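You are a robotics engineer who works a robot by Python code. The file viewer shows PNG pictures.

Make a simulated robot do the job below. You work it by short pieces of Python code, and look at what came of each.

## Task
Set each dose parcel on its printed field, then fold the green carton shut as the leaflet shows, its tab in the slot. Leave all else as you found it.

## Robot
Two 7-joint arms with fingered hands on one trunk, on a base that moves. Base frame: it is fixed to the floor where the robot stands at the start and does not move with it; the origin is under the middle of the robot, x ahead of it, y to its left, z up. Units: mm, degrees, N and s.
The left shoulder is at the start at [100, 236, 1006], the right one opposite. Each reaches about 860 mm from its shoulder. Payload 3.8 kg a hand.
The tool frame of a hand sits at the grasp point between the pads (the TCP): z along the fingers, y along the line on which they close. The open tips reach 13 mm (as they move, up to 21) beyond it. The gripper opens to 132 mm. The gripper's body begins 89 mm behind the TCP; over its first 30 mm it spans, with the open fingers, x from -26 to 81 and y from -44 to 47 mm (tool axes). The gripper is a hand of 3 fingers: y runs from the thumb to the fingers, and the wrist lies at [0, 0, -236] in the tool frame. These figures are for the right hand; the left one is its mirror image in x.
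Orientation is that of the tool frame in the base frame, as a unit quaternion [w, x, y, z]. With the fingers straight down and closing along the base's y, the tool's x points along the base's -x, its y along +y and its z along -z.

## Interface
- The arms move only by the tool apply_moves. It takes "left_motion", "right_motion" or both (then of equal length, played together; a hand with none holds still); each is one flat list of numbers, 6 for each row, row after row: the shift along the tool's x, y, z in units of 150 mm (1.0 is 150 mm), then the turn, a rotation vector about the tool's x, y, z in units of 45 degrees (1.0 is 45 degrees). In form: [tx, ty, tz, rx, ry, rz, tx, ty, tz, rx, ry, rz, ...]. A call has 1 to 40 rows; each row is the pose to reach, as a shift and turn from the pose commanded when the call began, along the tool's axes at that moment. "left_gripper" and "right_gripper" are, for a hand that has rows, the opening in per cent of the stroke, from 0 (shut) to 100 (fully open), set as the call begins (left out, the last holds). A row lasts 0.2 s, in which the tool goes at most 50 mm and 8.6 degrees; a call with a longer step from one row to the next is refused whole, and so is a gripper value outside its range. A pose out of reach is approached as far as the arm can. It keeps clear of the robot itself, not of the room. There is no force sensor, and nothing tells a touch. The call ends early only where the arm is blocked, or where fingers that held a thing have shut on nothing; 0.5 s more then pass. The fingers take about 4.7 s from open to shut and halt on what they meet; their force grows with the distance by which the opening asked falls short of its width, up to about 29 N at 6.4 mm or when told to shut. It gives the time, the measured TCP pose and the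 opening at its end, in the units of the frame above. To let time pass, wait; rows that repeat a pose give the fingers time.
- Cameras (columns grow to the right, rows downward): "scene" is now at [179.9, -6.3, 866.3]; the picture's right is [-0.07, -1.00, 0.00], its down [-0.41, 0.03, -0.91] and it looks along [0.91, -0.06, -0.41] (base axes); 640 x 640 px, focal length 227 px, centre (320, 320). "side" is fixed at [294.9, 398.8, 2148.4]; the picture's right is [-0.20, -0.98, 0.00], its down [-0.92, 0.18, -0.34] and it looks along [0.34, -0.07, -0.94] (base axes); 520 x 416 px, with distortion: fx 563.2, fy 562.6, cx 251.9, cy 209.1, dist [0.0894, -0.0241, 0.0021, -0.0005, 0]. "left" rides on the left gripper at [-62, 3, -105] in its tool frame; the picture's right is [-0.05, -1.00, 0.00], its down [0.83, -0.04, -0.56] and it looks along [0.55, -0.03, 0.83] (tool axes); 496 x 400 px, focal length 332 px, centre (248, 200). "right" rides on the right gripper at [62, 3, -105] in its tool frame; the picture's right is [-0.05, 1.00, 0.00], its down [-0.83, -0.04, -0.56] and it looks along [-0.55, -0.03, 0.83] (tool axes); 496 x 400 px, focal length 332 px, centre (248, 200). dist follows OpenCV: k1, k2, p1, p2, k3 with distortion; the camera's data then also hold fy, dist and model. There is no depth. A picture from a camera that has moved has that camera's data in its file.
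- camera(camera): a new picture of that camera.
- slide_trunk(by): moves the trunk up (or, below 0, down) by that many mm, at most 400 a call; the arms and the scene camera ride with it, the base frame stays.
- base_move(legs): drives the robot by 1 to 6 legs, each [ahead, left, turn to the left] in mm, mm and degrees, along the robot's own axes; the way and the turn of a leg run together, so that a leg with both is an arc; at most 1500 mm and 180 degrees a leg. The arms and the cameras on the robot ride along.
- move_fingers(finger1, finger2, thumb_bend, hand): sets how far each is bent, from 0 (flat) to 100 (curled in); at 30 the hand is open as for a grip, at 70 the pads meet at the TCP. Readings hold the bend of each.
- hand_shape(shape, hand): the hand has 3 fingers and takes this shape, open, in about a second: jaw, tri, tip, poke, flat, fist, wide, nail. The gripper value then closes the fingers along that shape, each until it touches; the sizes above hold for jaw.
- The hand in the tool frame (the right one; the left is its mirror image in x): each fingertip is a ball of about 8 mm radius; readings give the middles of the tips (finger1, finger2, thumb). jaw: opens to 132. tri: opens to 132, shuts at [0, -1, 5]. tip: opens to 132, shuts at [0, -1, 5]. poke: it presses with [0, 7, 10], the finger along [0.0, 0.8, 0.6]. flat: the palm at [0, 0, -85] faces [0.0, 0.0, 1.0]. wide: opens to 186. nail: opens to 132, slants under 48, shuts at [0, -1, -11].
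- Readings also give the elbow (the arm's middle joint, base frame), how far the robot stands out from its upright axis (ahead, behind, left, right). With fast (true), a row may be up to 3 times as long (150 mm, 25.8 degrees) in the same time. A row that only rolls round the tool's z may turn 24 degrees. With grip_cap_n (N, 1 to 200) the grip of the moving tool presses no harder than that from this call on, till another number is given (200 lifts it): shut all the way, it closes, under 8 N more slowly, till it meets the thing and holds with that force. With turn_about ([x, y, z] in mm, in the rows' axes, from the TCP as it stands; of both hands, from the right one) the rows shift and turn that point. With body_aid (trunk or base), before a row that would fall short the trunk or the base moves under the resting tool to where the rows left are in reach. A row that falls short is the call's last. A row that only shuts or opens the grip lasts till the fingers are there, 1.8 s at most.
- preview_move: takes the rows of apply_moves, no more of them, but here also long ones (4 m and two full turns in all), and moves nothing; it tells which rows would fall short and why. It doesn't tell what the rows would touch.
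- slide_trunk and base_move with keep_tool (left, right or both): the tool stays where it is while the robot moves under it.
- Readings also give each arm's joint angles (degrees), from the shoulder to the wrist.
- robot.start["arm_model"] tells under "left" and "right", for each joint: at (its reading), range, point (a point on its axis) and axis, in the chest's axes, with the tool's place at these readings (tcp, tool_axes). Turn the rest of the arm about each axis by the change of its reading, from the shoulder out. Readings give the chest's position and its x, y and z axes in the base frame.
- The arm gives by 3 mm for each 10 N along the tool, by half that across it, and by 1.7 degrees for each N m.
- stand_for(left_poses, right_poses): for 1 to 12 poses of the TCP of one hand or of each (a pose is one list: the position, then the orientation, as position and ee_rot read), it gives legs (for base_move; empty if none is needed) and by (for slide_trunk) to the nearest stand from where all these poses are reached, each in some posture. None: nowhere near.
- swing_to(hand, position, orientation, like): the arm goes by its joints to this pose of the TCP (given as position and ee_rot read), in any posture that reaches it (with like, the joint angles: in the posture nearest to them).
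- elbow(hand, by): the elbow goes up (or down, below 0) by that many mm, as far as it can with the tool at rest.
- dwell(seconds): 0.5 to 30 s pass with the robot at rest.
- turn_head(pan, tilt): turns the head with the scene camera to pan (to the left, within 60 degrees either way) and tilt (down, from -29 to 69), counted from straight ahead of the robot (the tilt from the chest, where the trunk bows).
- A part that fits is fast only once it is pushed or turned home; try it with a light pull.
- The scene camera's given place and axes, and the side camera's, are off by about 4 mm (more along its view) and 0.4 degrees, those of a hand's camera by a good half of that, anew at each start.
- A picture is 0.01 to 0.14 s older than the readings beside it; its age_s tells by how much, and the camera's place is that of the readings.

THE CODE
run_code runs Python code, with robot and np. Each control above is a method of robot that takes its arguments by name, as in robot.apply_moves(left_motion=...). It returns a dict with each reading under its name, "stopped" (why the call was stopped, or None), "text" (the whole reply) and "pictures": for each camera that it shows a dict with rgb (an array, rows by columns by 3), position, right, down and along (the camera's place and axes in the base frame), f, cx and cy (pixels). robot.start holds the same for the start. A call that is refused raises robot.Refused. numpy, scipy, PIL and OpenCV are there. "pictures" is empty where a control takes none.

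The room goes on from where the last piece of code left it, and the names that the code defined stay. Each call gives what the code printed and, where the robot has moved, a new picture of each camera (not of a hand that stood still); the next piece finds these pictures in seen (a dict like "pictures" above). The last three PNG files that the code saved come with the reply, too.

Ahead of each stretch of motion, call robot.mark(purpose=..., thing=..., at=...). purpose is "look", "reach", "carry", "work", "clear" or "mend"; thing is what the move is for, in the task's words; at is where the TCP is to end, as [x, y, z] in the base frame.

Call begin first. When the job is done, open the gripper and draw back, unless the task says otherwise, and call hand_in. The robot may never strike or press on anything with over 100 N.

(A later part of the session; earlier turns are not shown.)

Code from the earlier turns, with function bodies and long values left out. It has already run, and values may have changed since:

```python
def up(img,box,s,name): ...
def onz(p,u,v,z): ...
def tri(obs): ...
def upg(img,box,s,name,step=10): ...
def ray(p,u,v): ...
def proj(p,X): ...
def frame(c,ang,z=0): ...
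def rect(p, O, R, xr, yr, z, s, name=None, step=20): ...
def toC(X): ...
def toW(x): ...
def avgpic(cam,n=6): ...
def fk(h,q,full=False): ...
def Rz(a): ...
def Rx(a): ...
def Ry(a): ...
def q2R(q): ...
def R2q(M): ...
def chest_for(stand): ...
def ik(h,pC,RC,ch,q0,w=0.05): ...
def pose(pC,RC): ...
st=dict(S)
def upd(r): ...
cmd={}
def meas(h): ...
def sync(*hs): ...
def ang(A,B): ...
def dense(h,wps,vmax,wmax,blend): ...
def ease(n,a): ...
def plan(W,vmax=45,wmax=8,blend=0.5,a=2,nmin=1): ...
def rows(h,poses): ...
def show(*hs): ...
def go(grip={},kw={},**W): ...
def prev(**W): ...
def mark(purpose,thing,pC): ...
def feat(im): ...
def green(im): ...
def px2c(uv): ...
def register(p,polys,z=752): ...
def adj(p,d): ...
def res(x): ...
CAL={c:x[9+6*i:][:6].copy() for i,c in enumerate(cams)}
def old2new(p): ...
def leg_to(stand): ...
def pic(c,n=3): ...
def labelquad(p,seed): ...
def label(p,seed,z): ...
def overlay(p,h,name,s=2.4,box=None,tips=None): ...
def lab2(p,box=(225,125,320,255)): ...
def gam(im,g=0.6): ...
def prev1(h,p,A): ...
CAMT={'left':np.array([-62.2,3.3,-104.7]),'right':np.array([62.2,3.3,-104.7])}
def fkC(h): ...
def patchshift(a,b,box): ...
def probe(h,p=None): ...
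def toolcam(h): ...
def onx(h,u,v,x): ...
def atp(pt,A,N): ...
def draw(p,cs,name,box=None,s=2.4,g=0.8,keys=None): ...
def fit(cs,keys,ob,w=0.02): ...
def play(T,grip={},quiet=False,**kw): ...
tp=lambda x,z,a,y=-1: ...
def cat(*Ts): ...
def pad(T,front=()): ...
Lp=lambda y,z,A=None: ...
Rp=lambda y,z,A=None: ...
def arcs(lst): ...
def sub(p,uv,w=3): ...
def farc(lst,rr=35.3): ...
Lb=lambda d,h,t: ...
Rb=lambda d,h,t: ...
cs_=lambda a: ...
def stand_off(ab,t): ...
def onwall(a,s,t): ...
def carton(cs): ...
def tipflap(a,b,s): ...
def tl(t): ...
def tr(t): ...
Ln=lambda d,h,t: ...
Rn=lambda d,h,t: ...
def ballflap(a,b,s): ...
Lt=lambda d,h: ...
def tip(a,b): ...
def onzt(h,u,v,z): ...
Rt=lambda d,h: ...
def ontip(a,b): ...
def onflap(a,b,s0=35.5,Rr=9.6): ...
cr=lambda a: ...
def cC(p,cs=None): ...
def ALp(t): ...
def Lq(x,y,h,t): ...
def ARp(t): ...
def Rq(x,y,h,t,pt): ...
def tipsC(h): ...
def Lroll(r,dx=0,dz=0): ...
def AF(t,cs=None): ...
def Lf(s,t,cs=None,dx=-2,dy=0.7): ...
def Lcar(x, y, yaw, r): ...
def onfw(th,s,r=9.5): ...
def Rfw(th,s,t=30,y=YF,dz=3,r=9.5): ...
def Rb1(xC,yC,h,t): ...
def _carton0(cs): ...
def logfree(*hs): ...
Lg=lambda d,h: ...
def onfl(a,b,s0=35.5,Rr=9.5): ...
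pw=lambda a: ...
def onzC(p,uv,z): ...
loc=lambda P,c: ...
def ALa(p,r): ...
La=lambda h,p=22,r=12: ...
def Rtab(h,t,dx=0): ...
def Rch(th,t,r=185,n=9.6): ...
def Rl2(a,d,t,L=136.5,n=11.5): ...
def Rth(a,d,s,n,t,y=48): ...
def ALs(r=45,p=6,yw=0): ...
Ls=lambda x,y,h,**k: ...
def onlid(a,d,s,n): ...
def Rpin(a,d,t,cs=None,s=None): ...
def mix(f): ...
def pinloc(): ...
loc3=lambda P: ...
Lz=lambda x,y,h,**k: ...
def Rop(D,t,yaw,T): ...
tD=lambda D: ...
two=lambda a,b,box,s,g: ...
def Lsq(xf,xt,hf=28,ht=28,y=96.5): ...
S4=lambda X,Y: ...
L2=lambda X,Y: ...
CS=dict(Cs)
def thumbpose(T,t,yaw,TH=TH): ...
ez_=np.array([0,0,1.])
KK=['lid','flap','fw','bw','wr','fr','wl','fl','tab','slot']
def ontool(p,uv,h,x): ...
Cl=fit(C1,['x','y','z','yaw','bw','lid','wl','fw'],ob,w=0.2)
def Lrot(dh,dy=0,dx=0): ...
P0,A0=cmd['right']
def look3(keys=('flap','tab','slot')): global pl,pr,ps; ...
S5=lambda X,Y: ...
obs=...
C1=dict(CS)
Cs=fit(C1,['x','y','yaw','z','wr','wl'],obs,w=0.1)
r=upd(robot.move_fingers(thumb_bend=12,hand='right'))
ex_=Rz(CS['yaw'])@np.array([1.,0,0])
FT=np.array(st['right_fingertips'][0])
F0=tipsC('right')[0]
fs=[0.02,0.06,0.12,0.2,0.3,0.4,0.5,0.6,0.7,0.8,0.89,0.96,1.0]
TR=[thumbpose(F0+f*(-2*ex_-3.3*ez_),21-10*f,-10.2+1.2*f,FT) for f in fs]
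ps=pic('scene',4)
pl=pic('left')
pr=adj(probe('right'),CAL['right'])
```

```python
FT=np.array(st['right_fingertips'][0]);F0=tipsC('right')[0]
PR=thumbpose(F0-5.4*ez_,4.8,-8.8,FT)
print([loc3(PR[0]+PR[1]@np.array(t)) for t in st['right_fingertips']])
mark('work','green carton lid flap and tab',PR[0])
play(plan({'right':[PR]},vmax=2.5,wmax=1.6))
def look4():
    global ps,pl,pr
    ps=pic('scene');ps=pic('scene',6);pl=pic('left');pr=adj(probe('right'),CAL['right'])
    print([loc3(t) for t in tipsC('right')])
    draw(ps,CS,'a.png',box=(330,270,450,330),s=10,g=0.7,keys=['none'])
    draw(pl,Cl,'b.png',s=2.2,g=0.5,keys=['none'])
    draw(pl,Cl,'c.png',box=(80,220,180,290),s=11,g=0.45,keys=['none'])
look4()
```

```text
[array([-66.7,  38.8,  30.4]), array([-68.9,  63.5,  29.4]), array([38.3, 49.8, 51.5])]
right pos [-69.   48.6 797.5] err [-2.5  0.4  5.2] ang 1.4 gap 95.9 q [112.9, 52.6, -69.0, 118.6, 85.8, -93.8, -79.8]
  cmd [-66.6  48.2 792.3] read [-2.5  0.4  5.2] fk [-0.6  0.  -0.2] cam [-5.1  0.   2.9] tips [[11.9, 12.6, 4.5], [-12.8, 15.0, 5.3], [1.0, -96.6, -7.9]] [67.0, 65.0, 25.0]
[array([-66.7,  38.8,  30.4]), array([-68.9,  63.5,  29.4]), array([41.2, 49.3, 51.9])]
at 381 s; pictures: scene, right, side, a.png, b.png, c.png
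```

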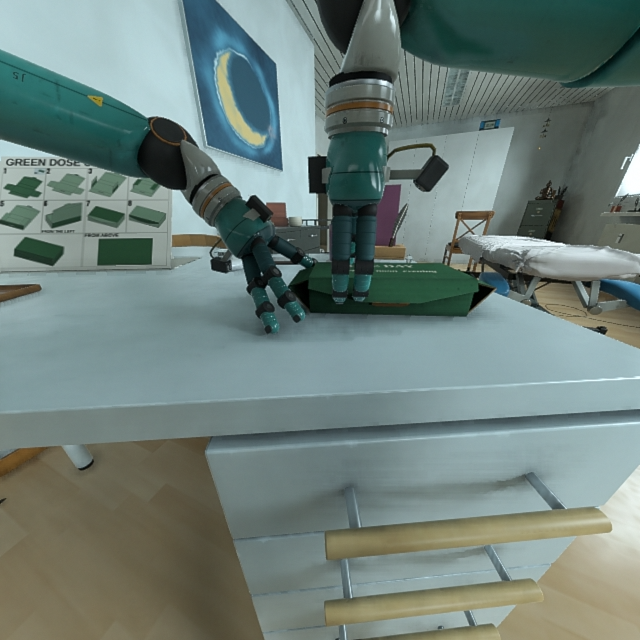

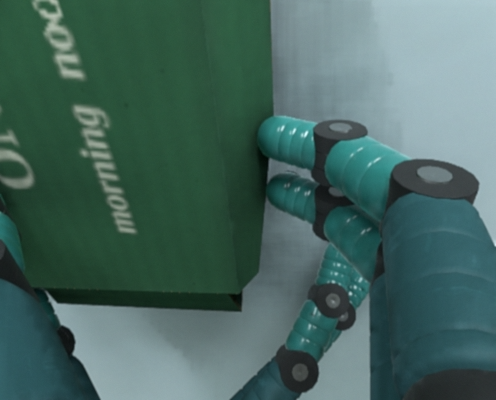

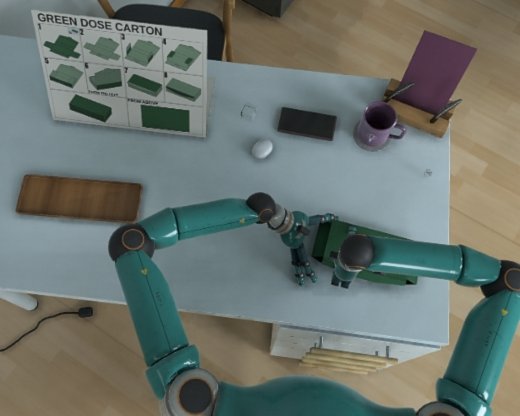

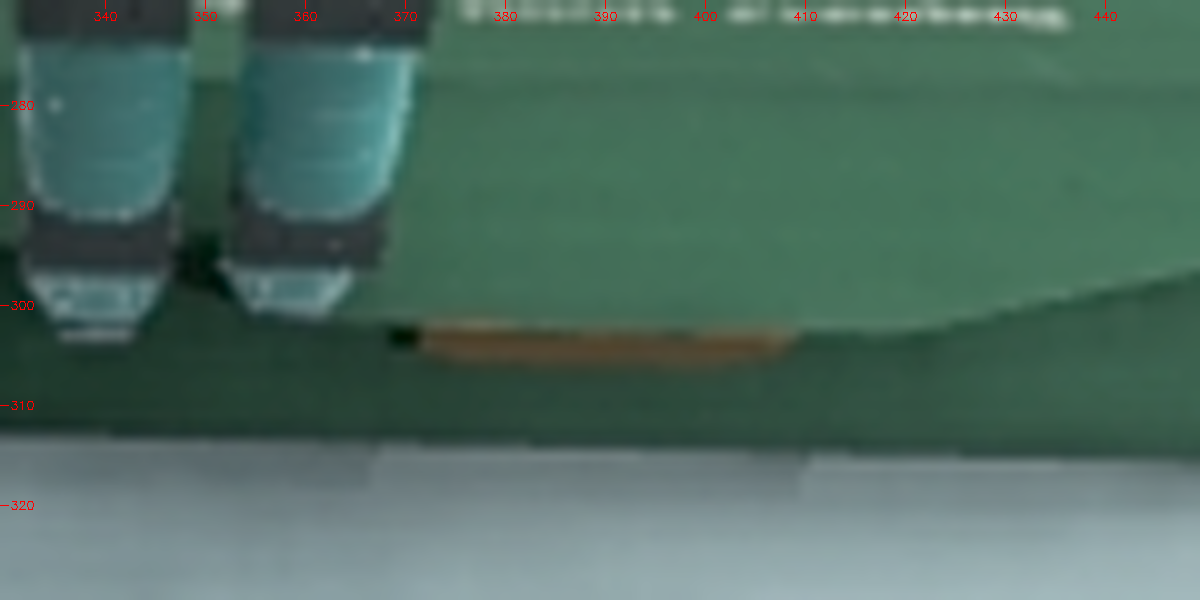

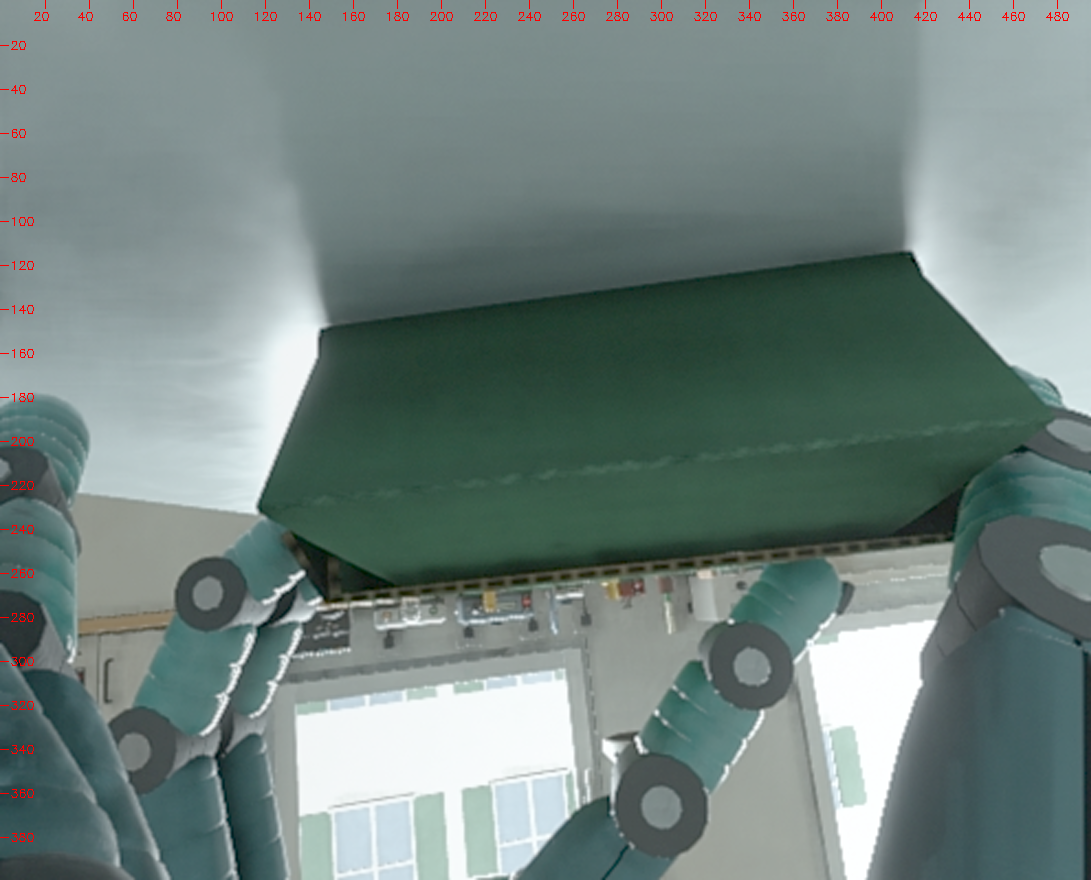

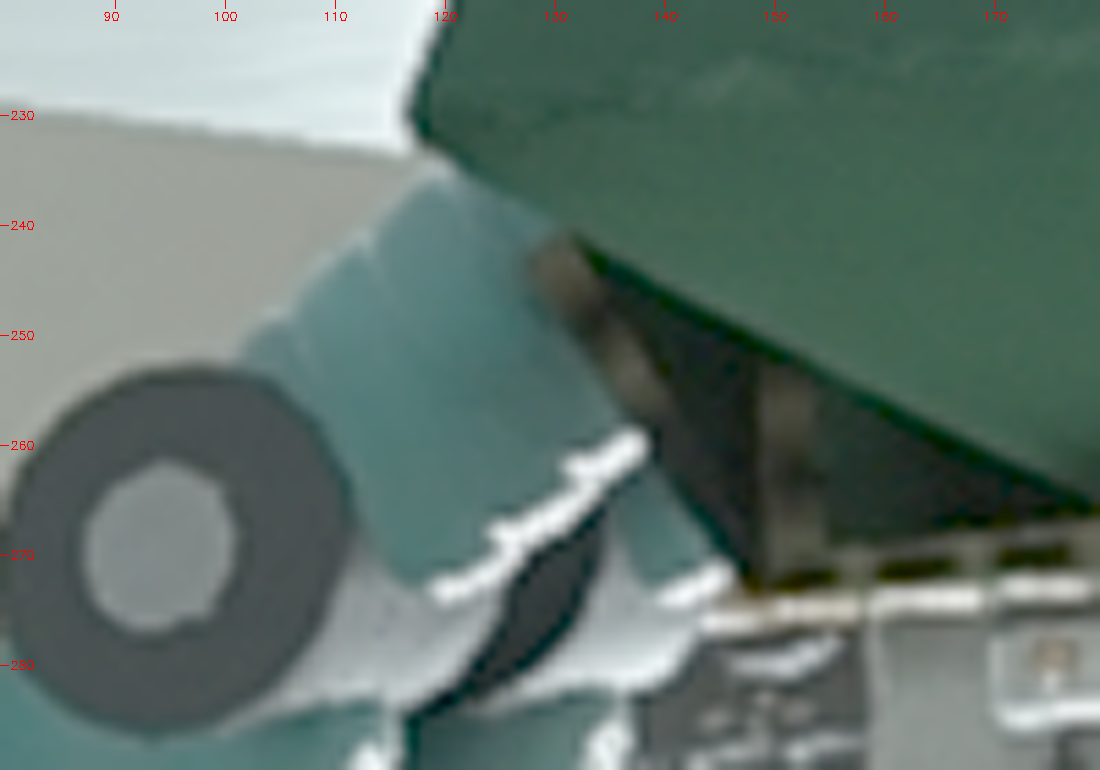

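```python
mark('work','green carton tab',cmd['right'][0])
r=upd(robot.move_fingers(finger1=69.5,finger2=68,hand='right'));print(r.get('stopped'),st['right_fingertips'])
look4()
```

```text
None [[11.6, 8.9, 7.1], [-12.6, 11.2, 4.5], [0.1, -95.4, -8.5]]
  cmd [-66.6  48.2 792.3] read [-2.3 -1.1  3.2] fk [ 0.3 -0.5  0. ] cam [-3.3  0.7  3.7] tips [[11.6, 8.9, 7.1], [-12.6, 11.2, 4.5], [0.1, -95.4, -8.5]] [69.0, 68.0, 30.0]
[array([-62.8,  39.1,  28.1]), array([-65.2,  63.3,  30.5]), array([39.9, 50.2, 52.4])]
at 381 s; pictures: scene, right, side, a.png, b.png, c.png
```

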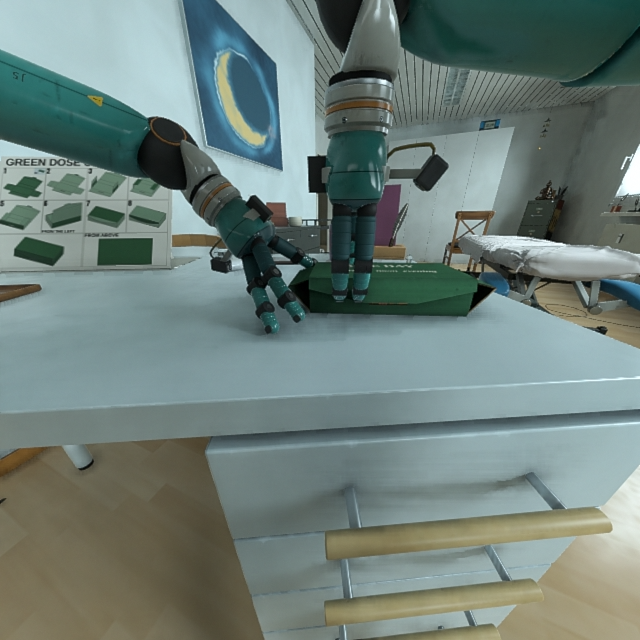

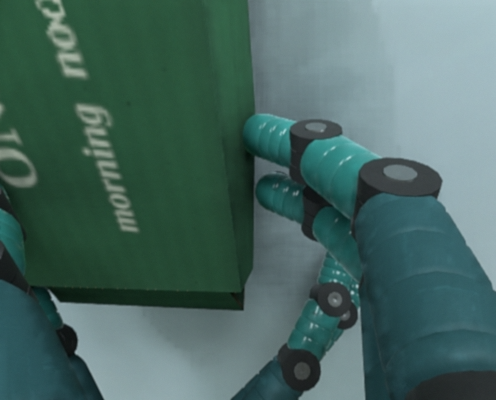

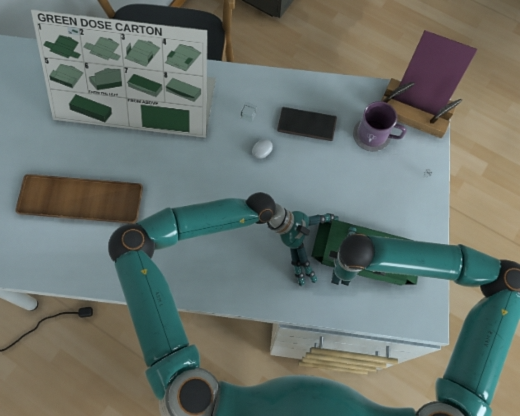

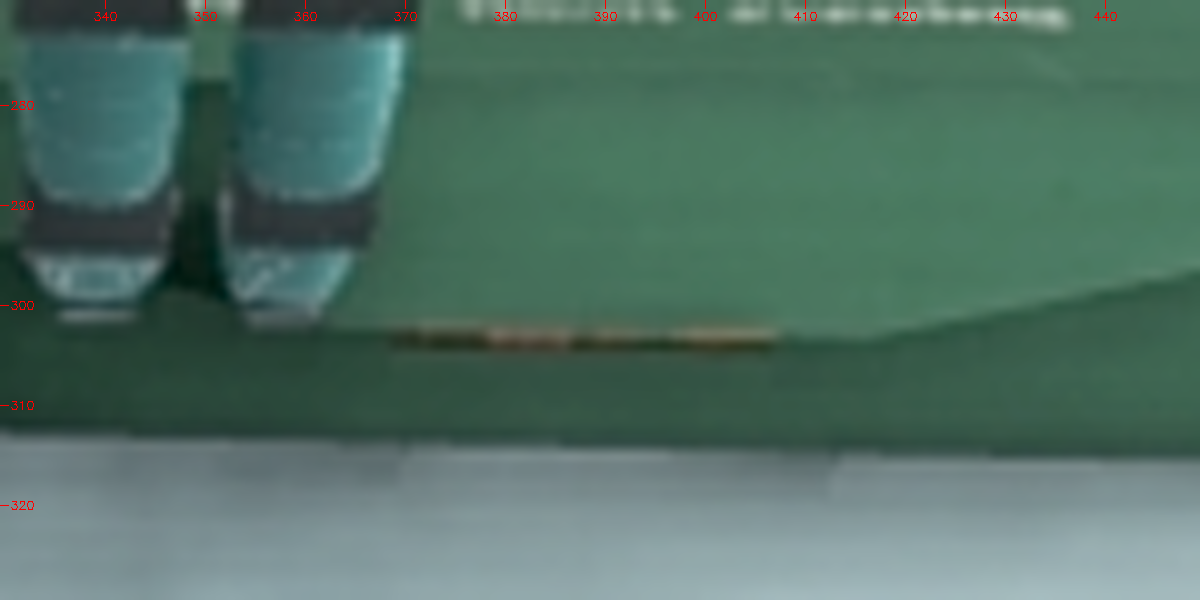

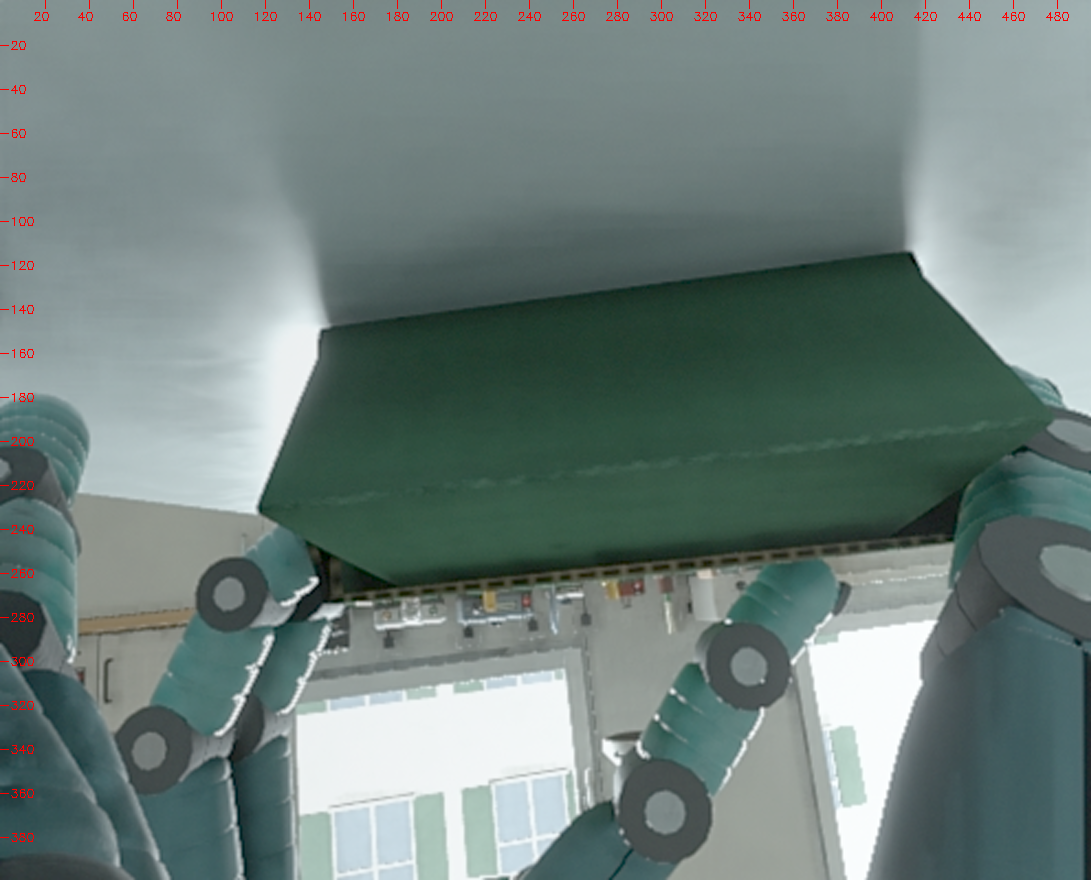

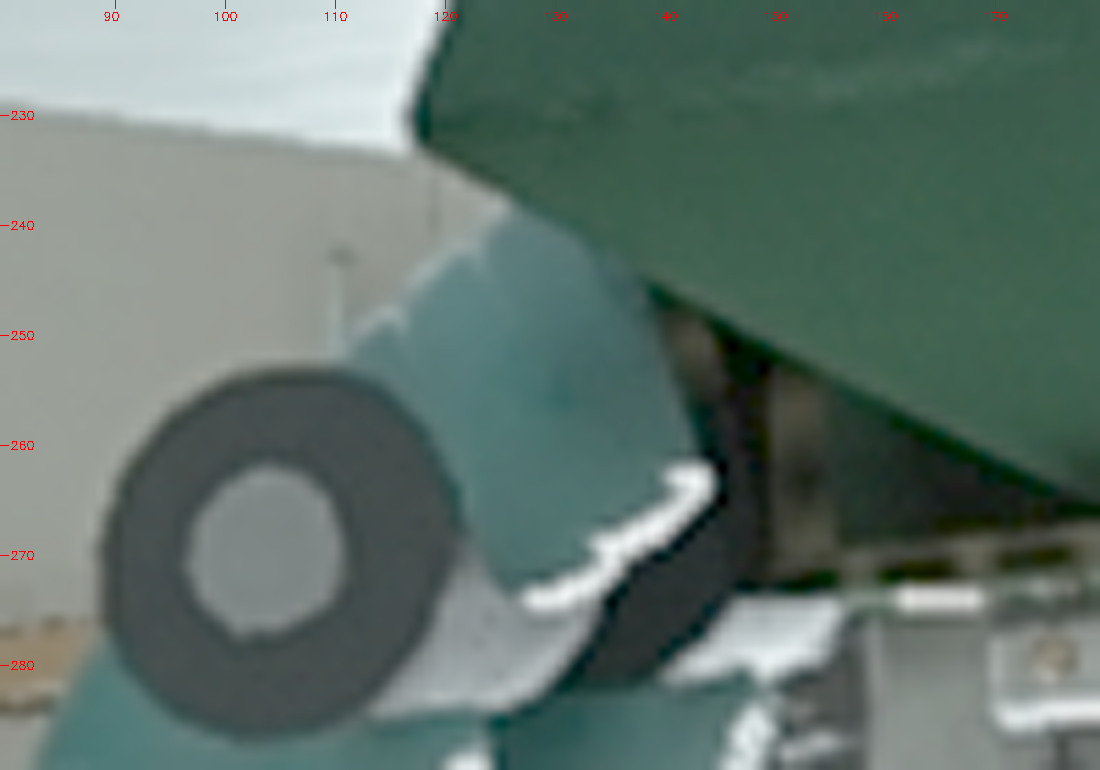

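```python
r=upd(robot.move_fingers(finger1=75,finger2=74,hand='right'));print(r.get('stopped'),st['right_fingertips'])
look4()
```

```text
None [[12.1, 4.0, 1.4], [-12.2, 2.5, 1.7], [0.1, -99.7, -10.2]]
  cmd [-66.6  48.2 792.3] read [-2.4 -1.   2.7] fk [-1.4  0.  -1.4] cam [-4.9 -1.3  1.6] tips [[12.1, 4.0, 1.4], [-12.2, 2.5, 1.7], [0.1, -99.7, -10.2]] [73.0, 73.0, 24.0]
[array([-58.4,  38.6,  34.2]), array([-56.7,  62.9,  34.1]), array([44.1, 50.2, 54.5])]
at 383 s; pictures: scene, side, a.png, b.png, c.png
```

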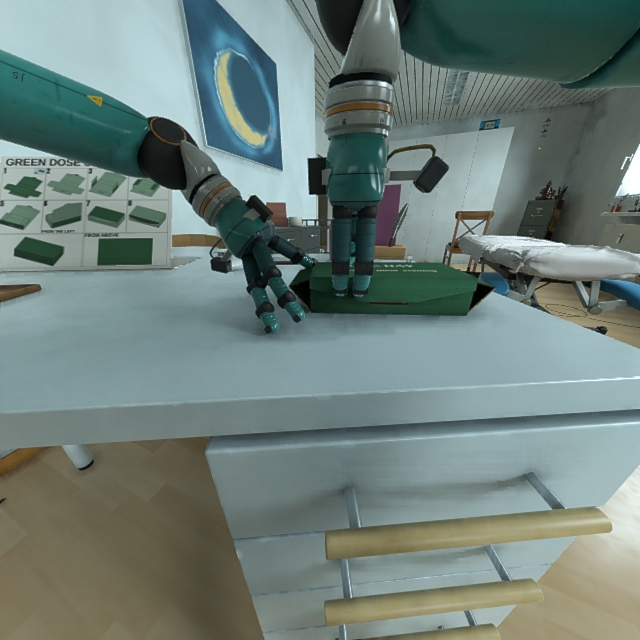

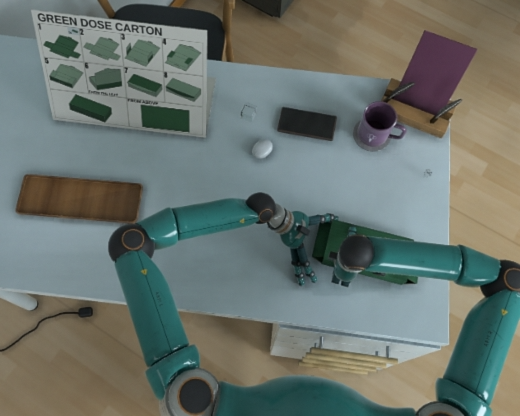

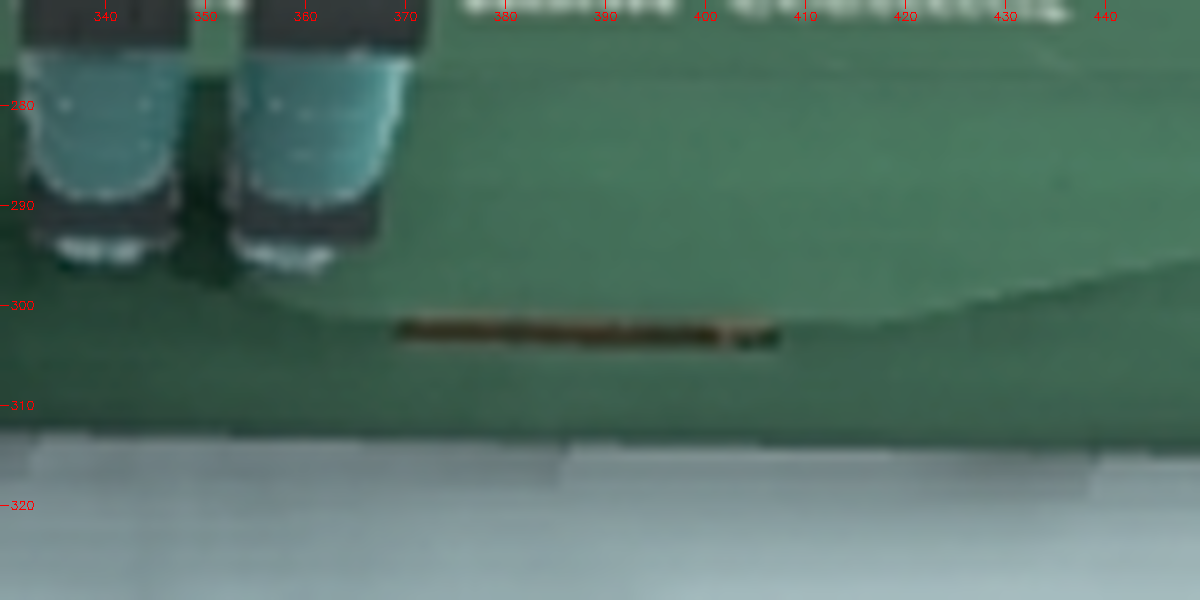

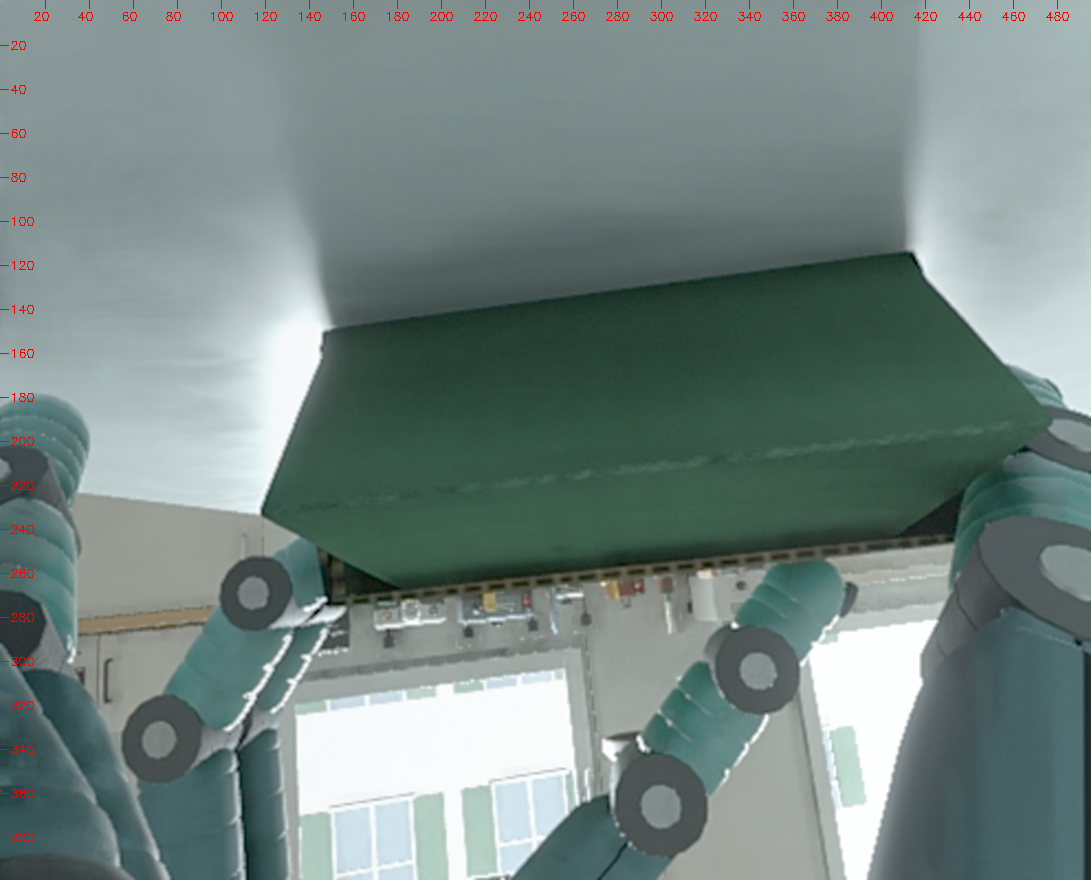

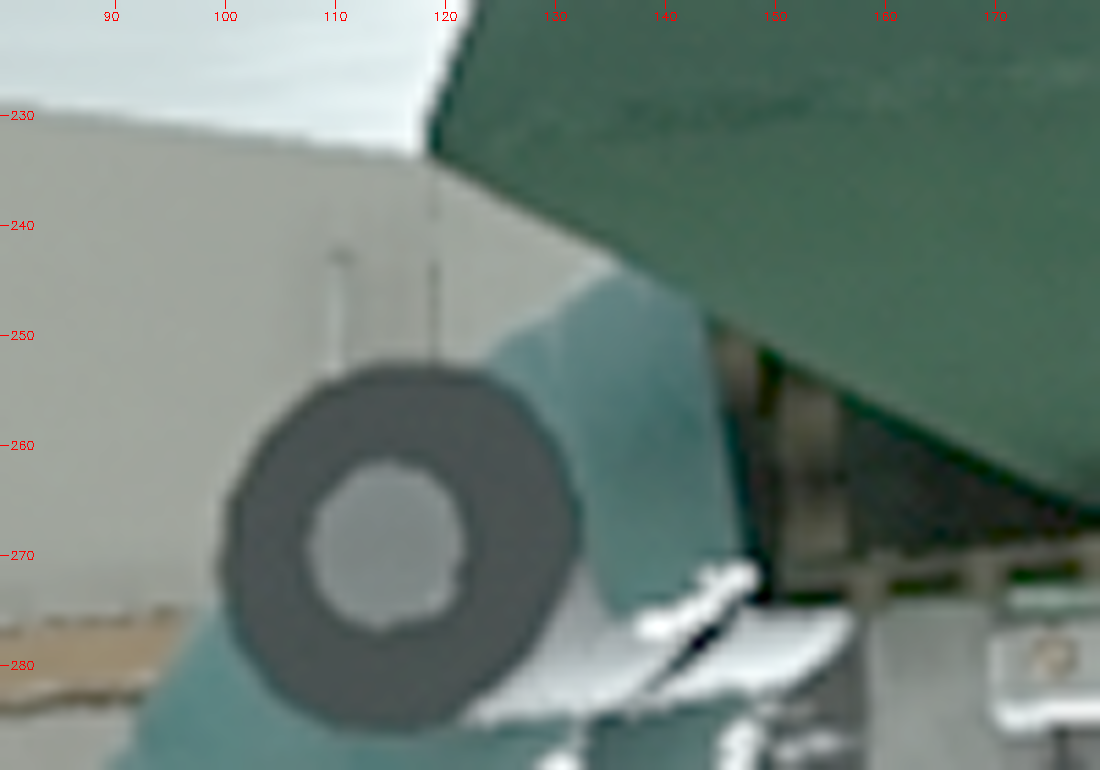

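```python
ob=[(pl,'wl',0,L2(330,331)),(pl,'wl',3,L2(906,253)),(pl,'wl',1,L2(262,512)),(pl,'wl',2,L2(1050,420)),(pl,'bw',3,L2(913,254)),(pl,'fw',3,L2(324,332)),(pl,'fw',2,(153.5,271)),(pl,'lid',2,(149.5,272.5))]
C1=dict(Cl);C1.update(fw=92,lid=88,bw=91,flap=88,wl=53,x=-22,yaw=-9);Cl=fit(C1,['x','y','z','yaw','pitch','bw','lid','wl','fw'],ob,w=0.2)
draw(pl,Cl,'b.png',s=2.2,g=0.5,keys=KK)
CS.update(flap=88,fw=92,bw=89,lid=90.5)
draw(ps,CS,'a.png',box=(280,240,520,340),s=5,g=0.7,keys=KK)
print([loc3(t) for t in tipsC('left')], loc3(cC((0,101.5,0),Cl)))
```

```text
{'x': -17.7, 'y': -11.0, 'yaw': -7.9, 'flap': 88, 'tab': 89, 'wr': 54.8, 'fr': 108, 'wl': 50.8, 'fl': 107.5, 'roll': 0, 'fw': 90.6, 'bw': 89.5, 'lid': 90.4, 'z': 758.8, 'pitch': 0.2} rms 0.85
[array([-113. ,  135.9,    8.7]), array([-98.4, 107.1,  18.4]), array([64.1, 94.5, 30.9])] [  1.5 100.9   0. ]
at 383 s; pictures: b.png, a.png
```

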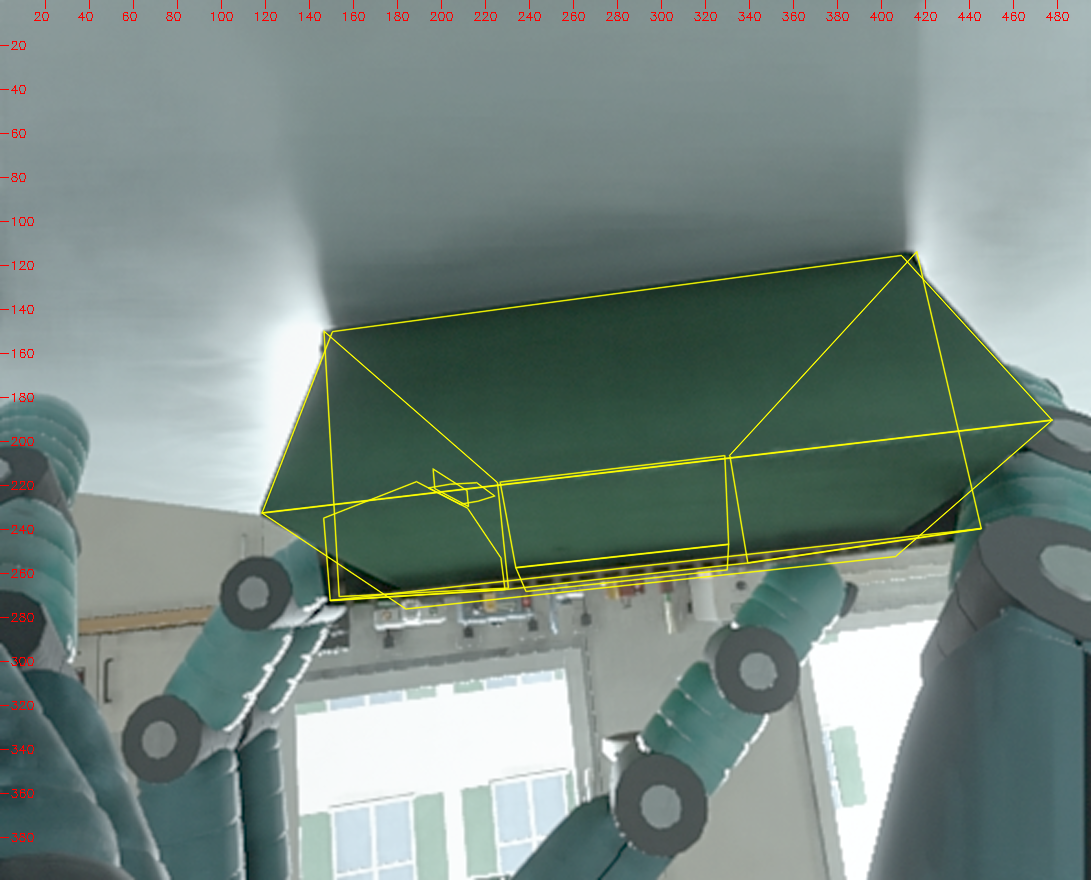

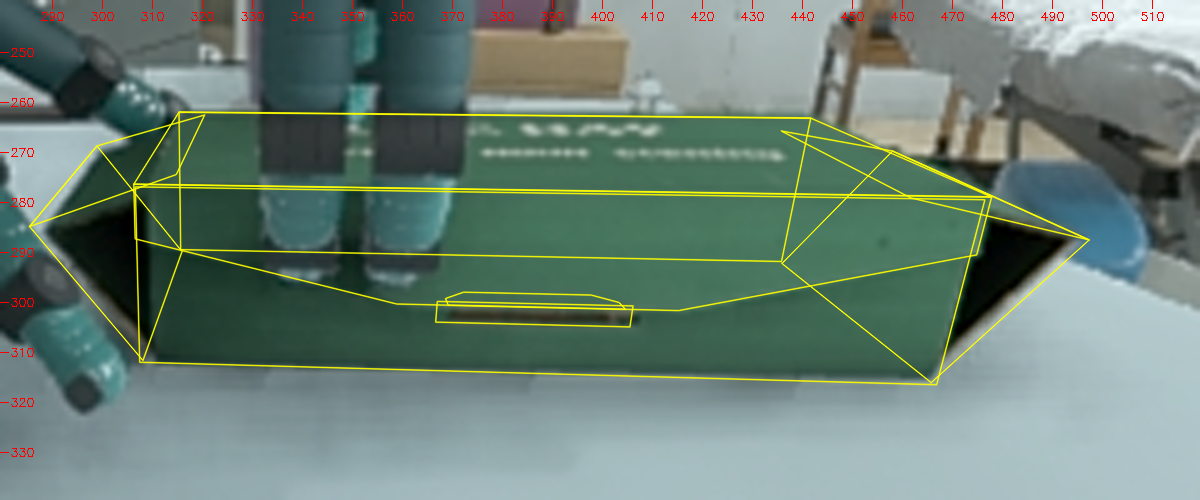

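```python
CS.update(x=-17.4,y=-12,yaw=-7.7,fw=90.5,bw=89.5,lid=90.3,wl=51)
ex_=Rz(CS['yaw'])@np.array([1.,0,0]);ey_=Rz(CS['yaw'])@np.array([0,1.,0])
THL=np.array(st['left_fingertips'][2]);AL0=cmd['left'][1];print(loc3(tipsC('left')[2]))
def Lth(p,rot): return atp(cC(p),Rz(CS['yaw'])@Ry(rot)@Rz(-CS['yaw'])@AL0,THL)
def onside(w,s,n=8.9): 
    w=np.radians(w);return (101.5+s*np.cos(w)+n*np.sin(w),1+s*np.sin(w)-n*np.cos(w))
W1=[Lth((69,108,37),2),Lth((68,138,34),5),Lth((52,150,29),6),Lth((28,147,26),6),Lth((25,)+onside(51,38,11.5),6)]
W2=[Lth((25,)+onside(w,38),6) for w in(55,63,72,81,89)]
for w in W1+W2[-1:]: print([loc3(w[0]+w[1]@np.array(t)) for t in st['left_fingertips']],loc3(w[0]+w[1]@CAMT['left']))
T1=plan({'left':W1},vmax=16,wmax=4);c0=cmd['left'];cmd['left']=W1[-1];T2=plan({'left':W2},vmax=5,wmax=4);cmd['left']=c0
print(len(T1['left']),len(T2['left']))
mark('work','green carton left side wall',W2[-1][0])
play({'left':T1['left']+T2['left']})
ps=pic('scene');ps=pic('scene',4);pl=adj(probe('left'),CAL['left']);pr=adj(probe('right'),CAL['right'])
CS.update(wl=89,fl=91)
draw(ps,CS,'a.png',box=(280,240,520,340),s=5,g=0.7,keys=['none'])
draw(pl,CS,'b.png',s=2.2,g=0.5,keys=['wl'])
```

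```text
[62.4 95.1 30.9]
[array([-108.1,  152.2,   21. ]), array([-93.6, 123.1,  30.2]), array([ 69., 108.,  37.])] [  1.4 238.3  60.6]
[array([-109.7,  182.2,   27.3]), array([-94.8, 153.1,  35.8]), array([ 68., 138.,  34.])] [  1.7 268.3  61.1]
[array([-125.8,  194.2,   25.4]), array([-110.7,  165.1,   33.6]), array([ 52., 150.,  29.])] [-13.8 280.3  57.3]
[array([-149.8,  191.2,   22.4]), array([-134.7,  162.1,   30.6]), array([ 28., 147.,  26.])] [-37.8 277.3  54.3]
[array([-152.8,  178.6,   19.7]), array([-137.7,  149.5,   27.9]), array([ 25. , 134.4,  23.3])] [-40.8 264.6  51.6]
[array([-152.8,  155.3,   35.2]), array([-137.7,  126.2,   43.4]), array([ 25. , 111.1,  38.8])] [-40.8 241.3  67.1]
9 8
left pos [-52.9 119.6 794.5] err [-0.6  2.1  0.3] ang 0.5 gap 164.2 q [112.6, 67.3, -85.7, 108.7, -52.2, 43.5, 30.4]
  cmd [-52.3 117.4 794.2] read [-0.6  2.1  0.3] fk [ 1.2  1.8 -3.8] cam [-0.3  3.8 -0.6] tips [[-11.2, 104.0, -12.7], [11.7, 85.8, -0.8], [-0.3, -73.1, 3.9]] [0.0, 19.0, 19.0]
  cmd [-66.6  48.2 792.3] read [-1.2 -0.5  3. ] fk [ 1.1 -0.4  0.2] cam [-2.8  0.1  4. ] tips [[12.0, 2.4, -4.9], [-12.1, 3.2, 0.2], [0.2, -95.1, -6.8]] [75.0, 73.0, 17.0]
at 386 s; pictures: scene, right, left, side, a.png, b.png
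```

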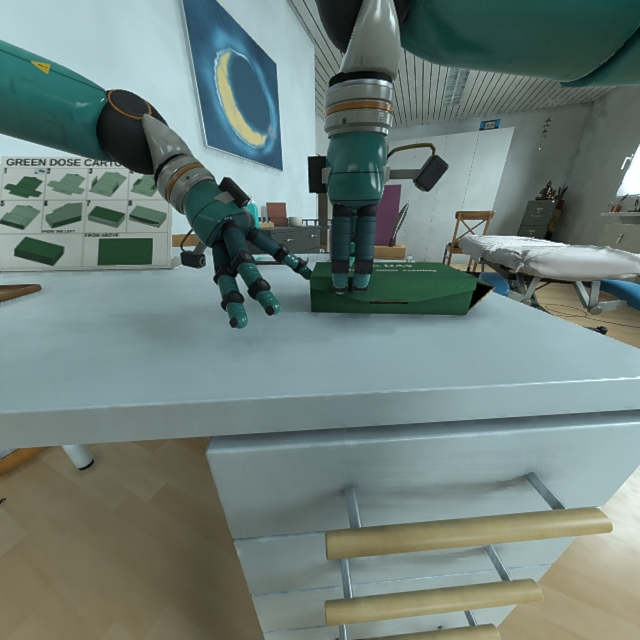

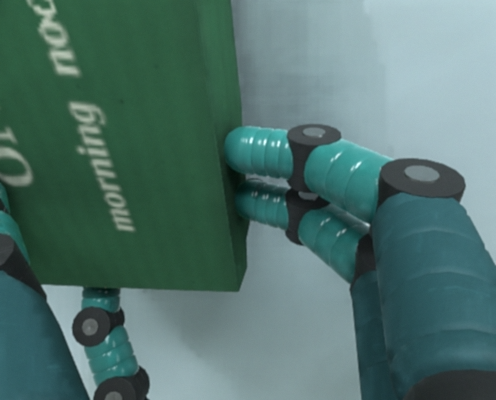

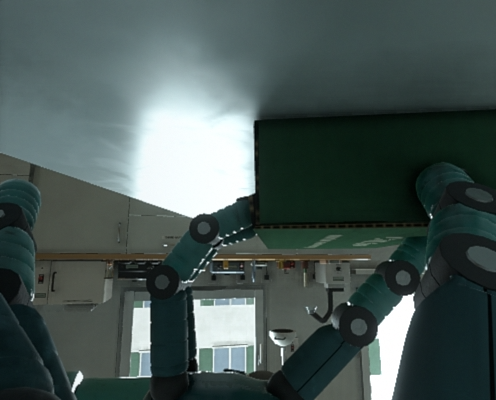

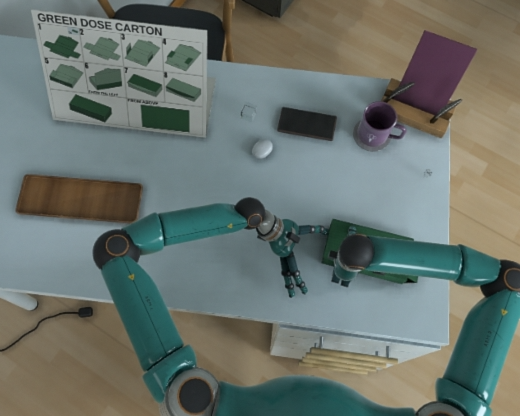

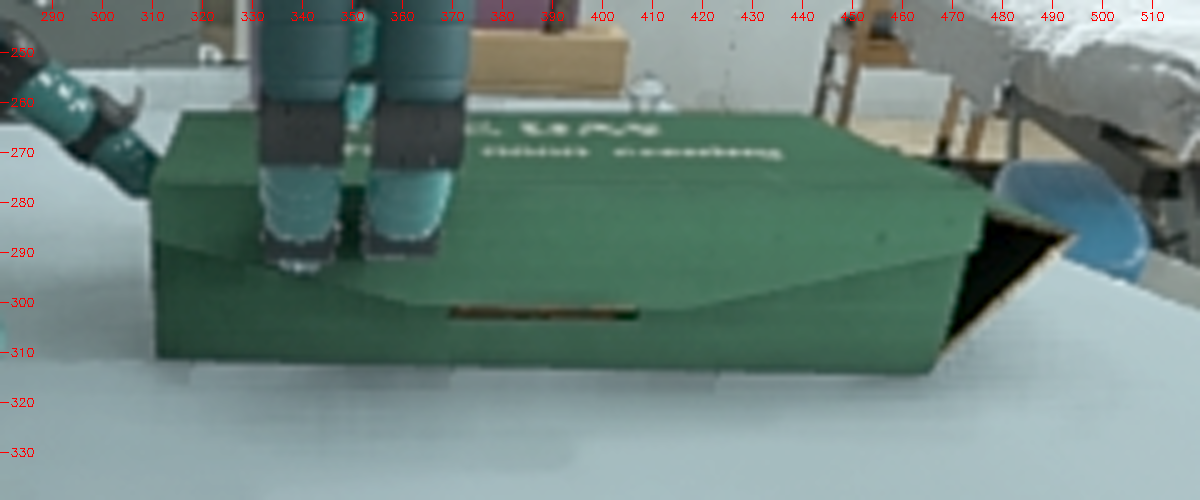

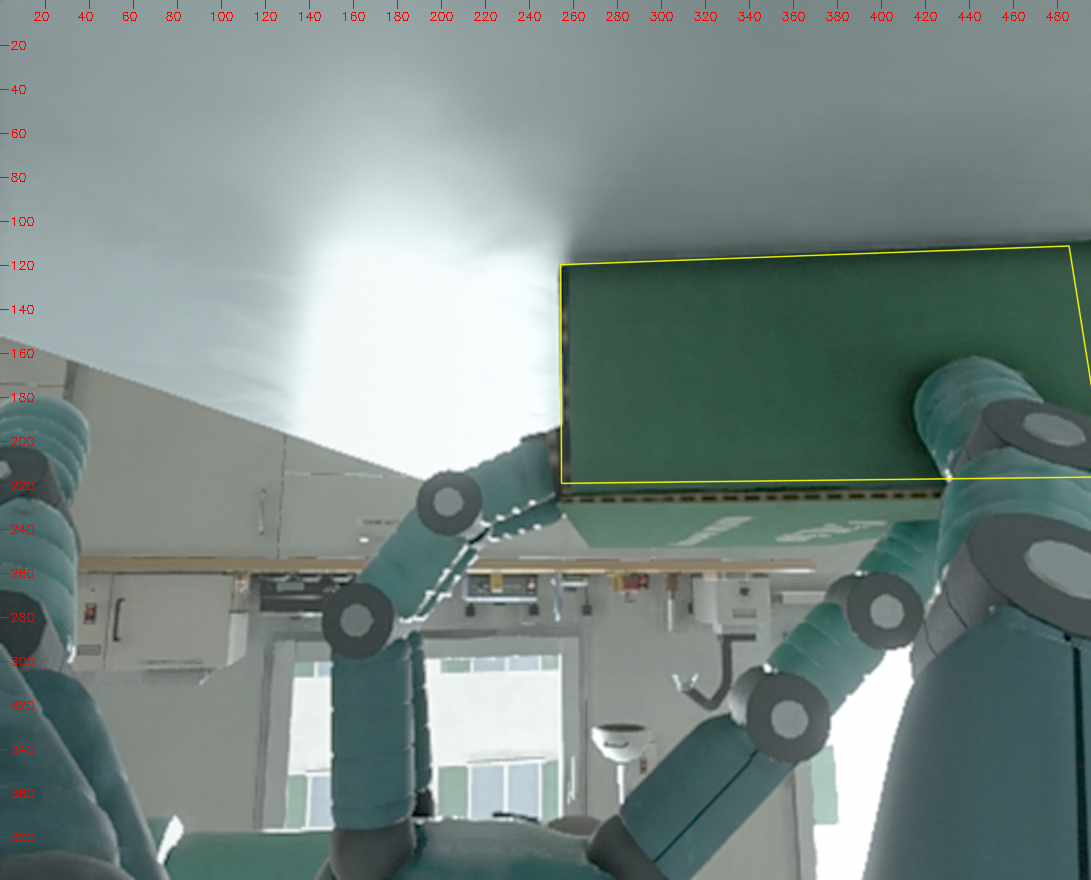

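```python
mark('clear','green carton lid flap',cmd['right'][0])
r=upd(robot.move_fingers(finger1=68,finger2=67,hand='right'));print(r.get('stopped'),st['right_fingertips'])
ps=pic('scene');ps=pic('scene',6);pl=pic('left');pr=adj(probe('right'),CAL['right'])
print([loc3(t) for t in tipsC('right')])
draw(ps,CS,'a.png',box=(280,240,520,340),s=5,g=0.7,keys=['none'])
draw(pl,CS,'b.png',box=(180,110,320,260),s=6,g=0.5,keys=['none'])
```

```text
None [[11.6, 11.8, 0.9], [-11.3, 12.8, 3.8], [-0.1, -92.6, -6.0]]
  cmd [-66.6  48.2 792.3] read [ 1.2 -0.8  5.3] fk [2.5 0.  1.4] cam [-2.9  0.4  3.7] tips [[11.6, 11.8, 0.9], [-11.3, 12.8, 3.8], [-0.1, -92.6, -6.0]] [69.0, 67.0, 18.0]
[array([-68.7,  41.7,  34.1]), array([-69. ,  64.6,  31.1]), array([35. , 51.4, 49.7])]
at 388 s; pictures: scene, right, side, a.png, b.png
```

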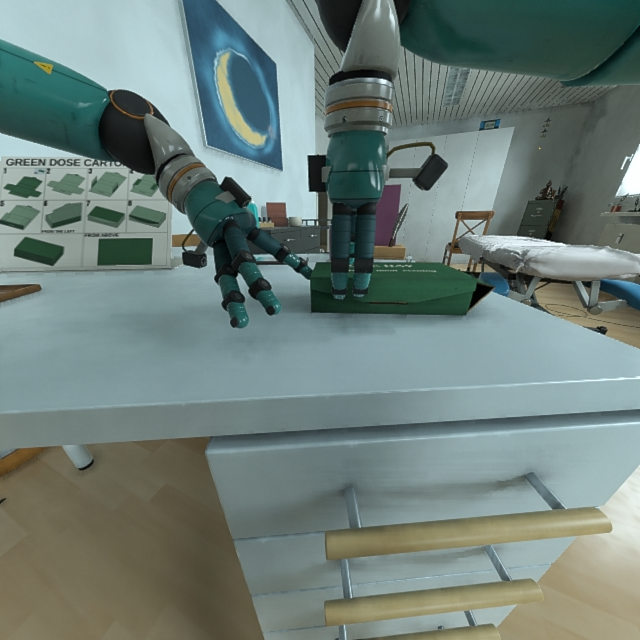

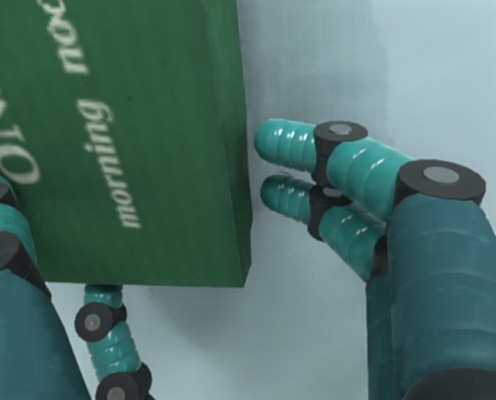

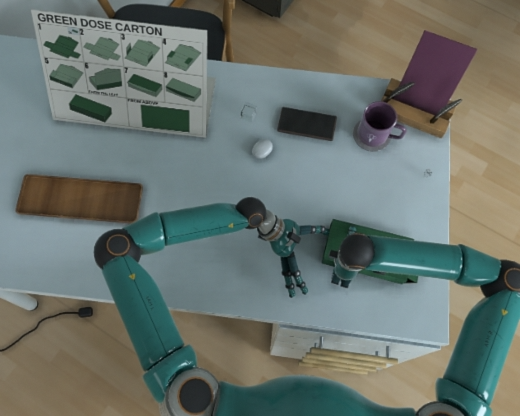

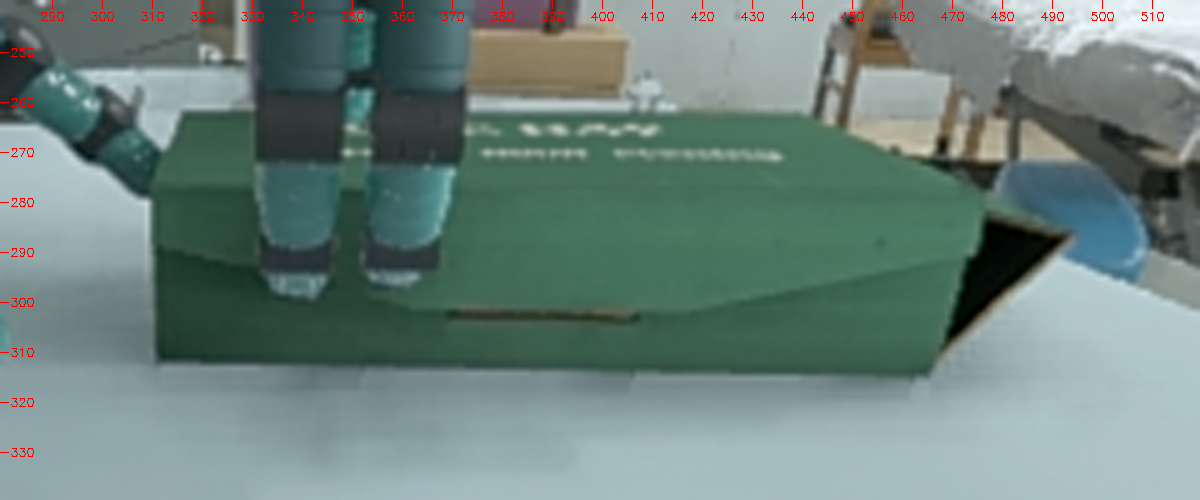

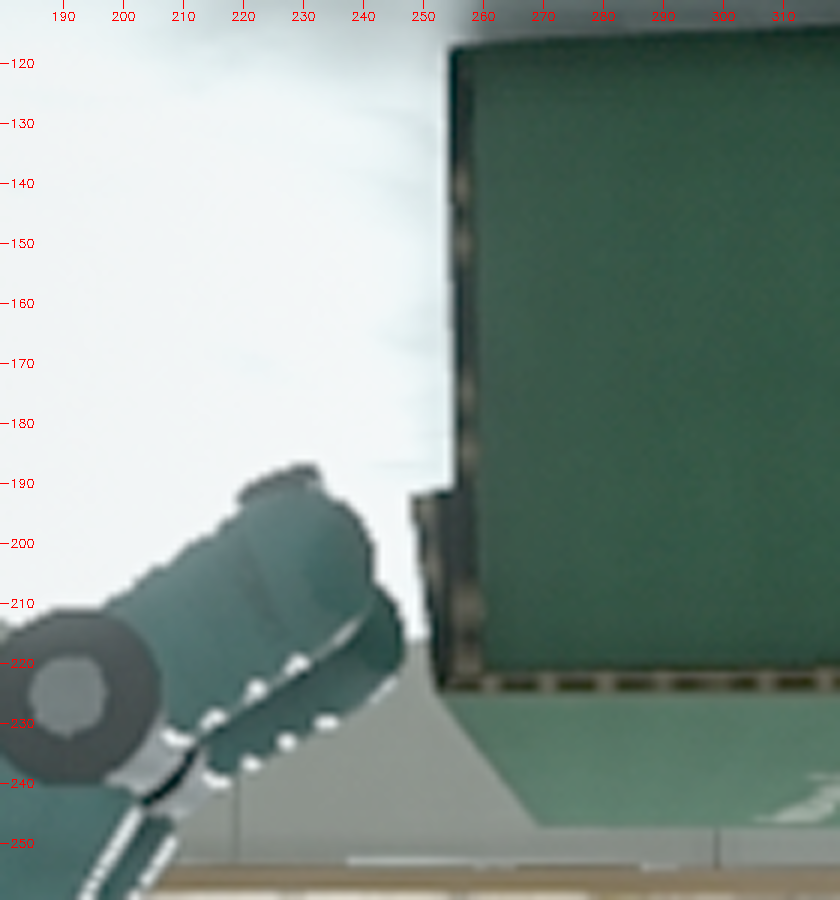

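```python
obs=[(ps,'fw',0,S5(931,374)),(ps,'fw',3,S5(157,361)),(ps,'lid',0,S5(803,113)),(ps,'lid',3,S5(184,113)),(ps,'flap',1,S5(980,254)),(ps,'flap',4,S5(152,244)),(ps,'wr',1,S5(1074,235))]
C1=dict(CS);C1.update(flap=85);Cs=fit(C1,['x','y','yaw','wr'],obs,w=0.1)
pd=pic('side');draw(pd,Cs,'a.png',box=(290,200,440,310),s=7,keys=['lid','flap','fw','wr'])
draw(pr,Cs,'b.png',s=2.2,keys=['lid','flap'])
print([loc3(t) for t in tipsC('left')])
```

```text
{'x': -16.0, 'y': -12.8, 'yaw': -6.9, 'flap': 85, 'tab': 89, 'wr': 56.3, 'fr': 114, 'wl': 89, 'fl': 91, 'roll': 0, 'fw': 90.5, 'bw': 89.5, 'lid': 90.3} rms 0.71
[array([-152.8,  154. ,   34.9]), array([-138.3,  127.3,   43.5]), array([ 20.3, 111.5,  37.7])]
at 388 s; pictures: a.png, b.png
```

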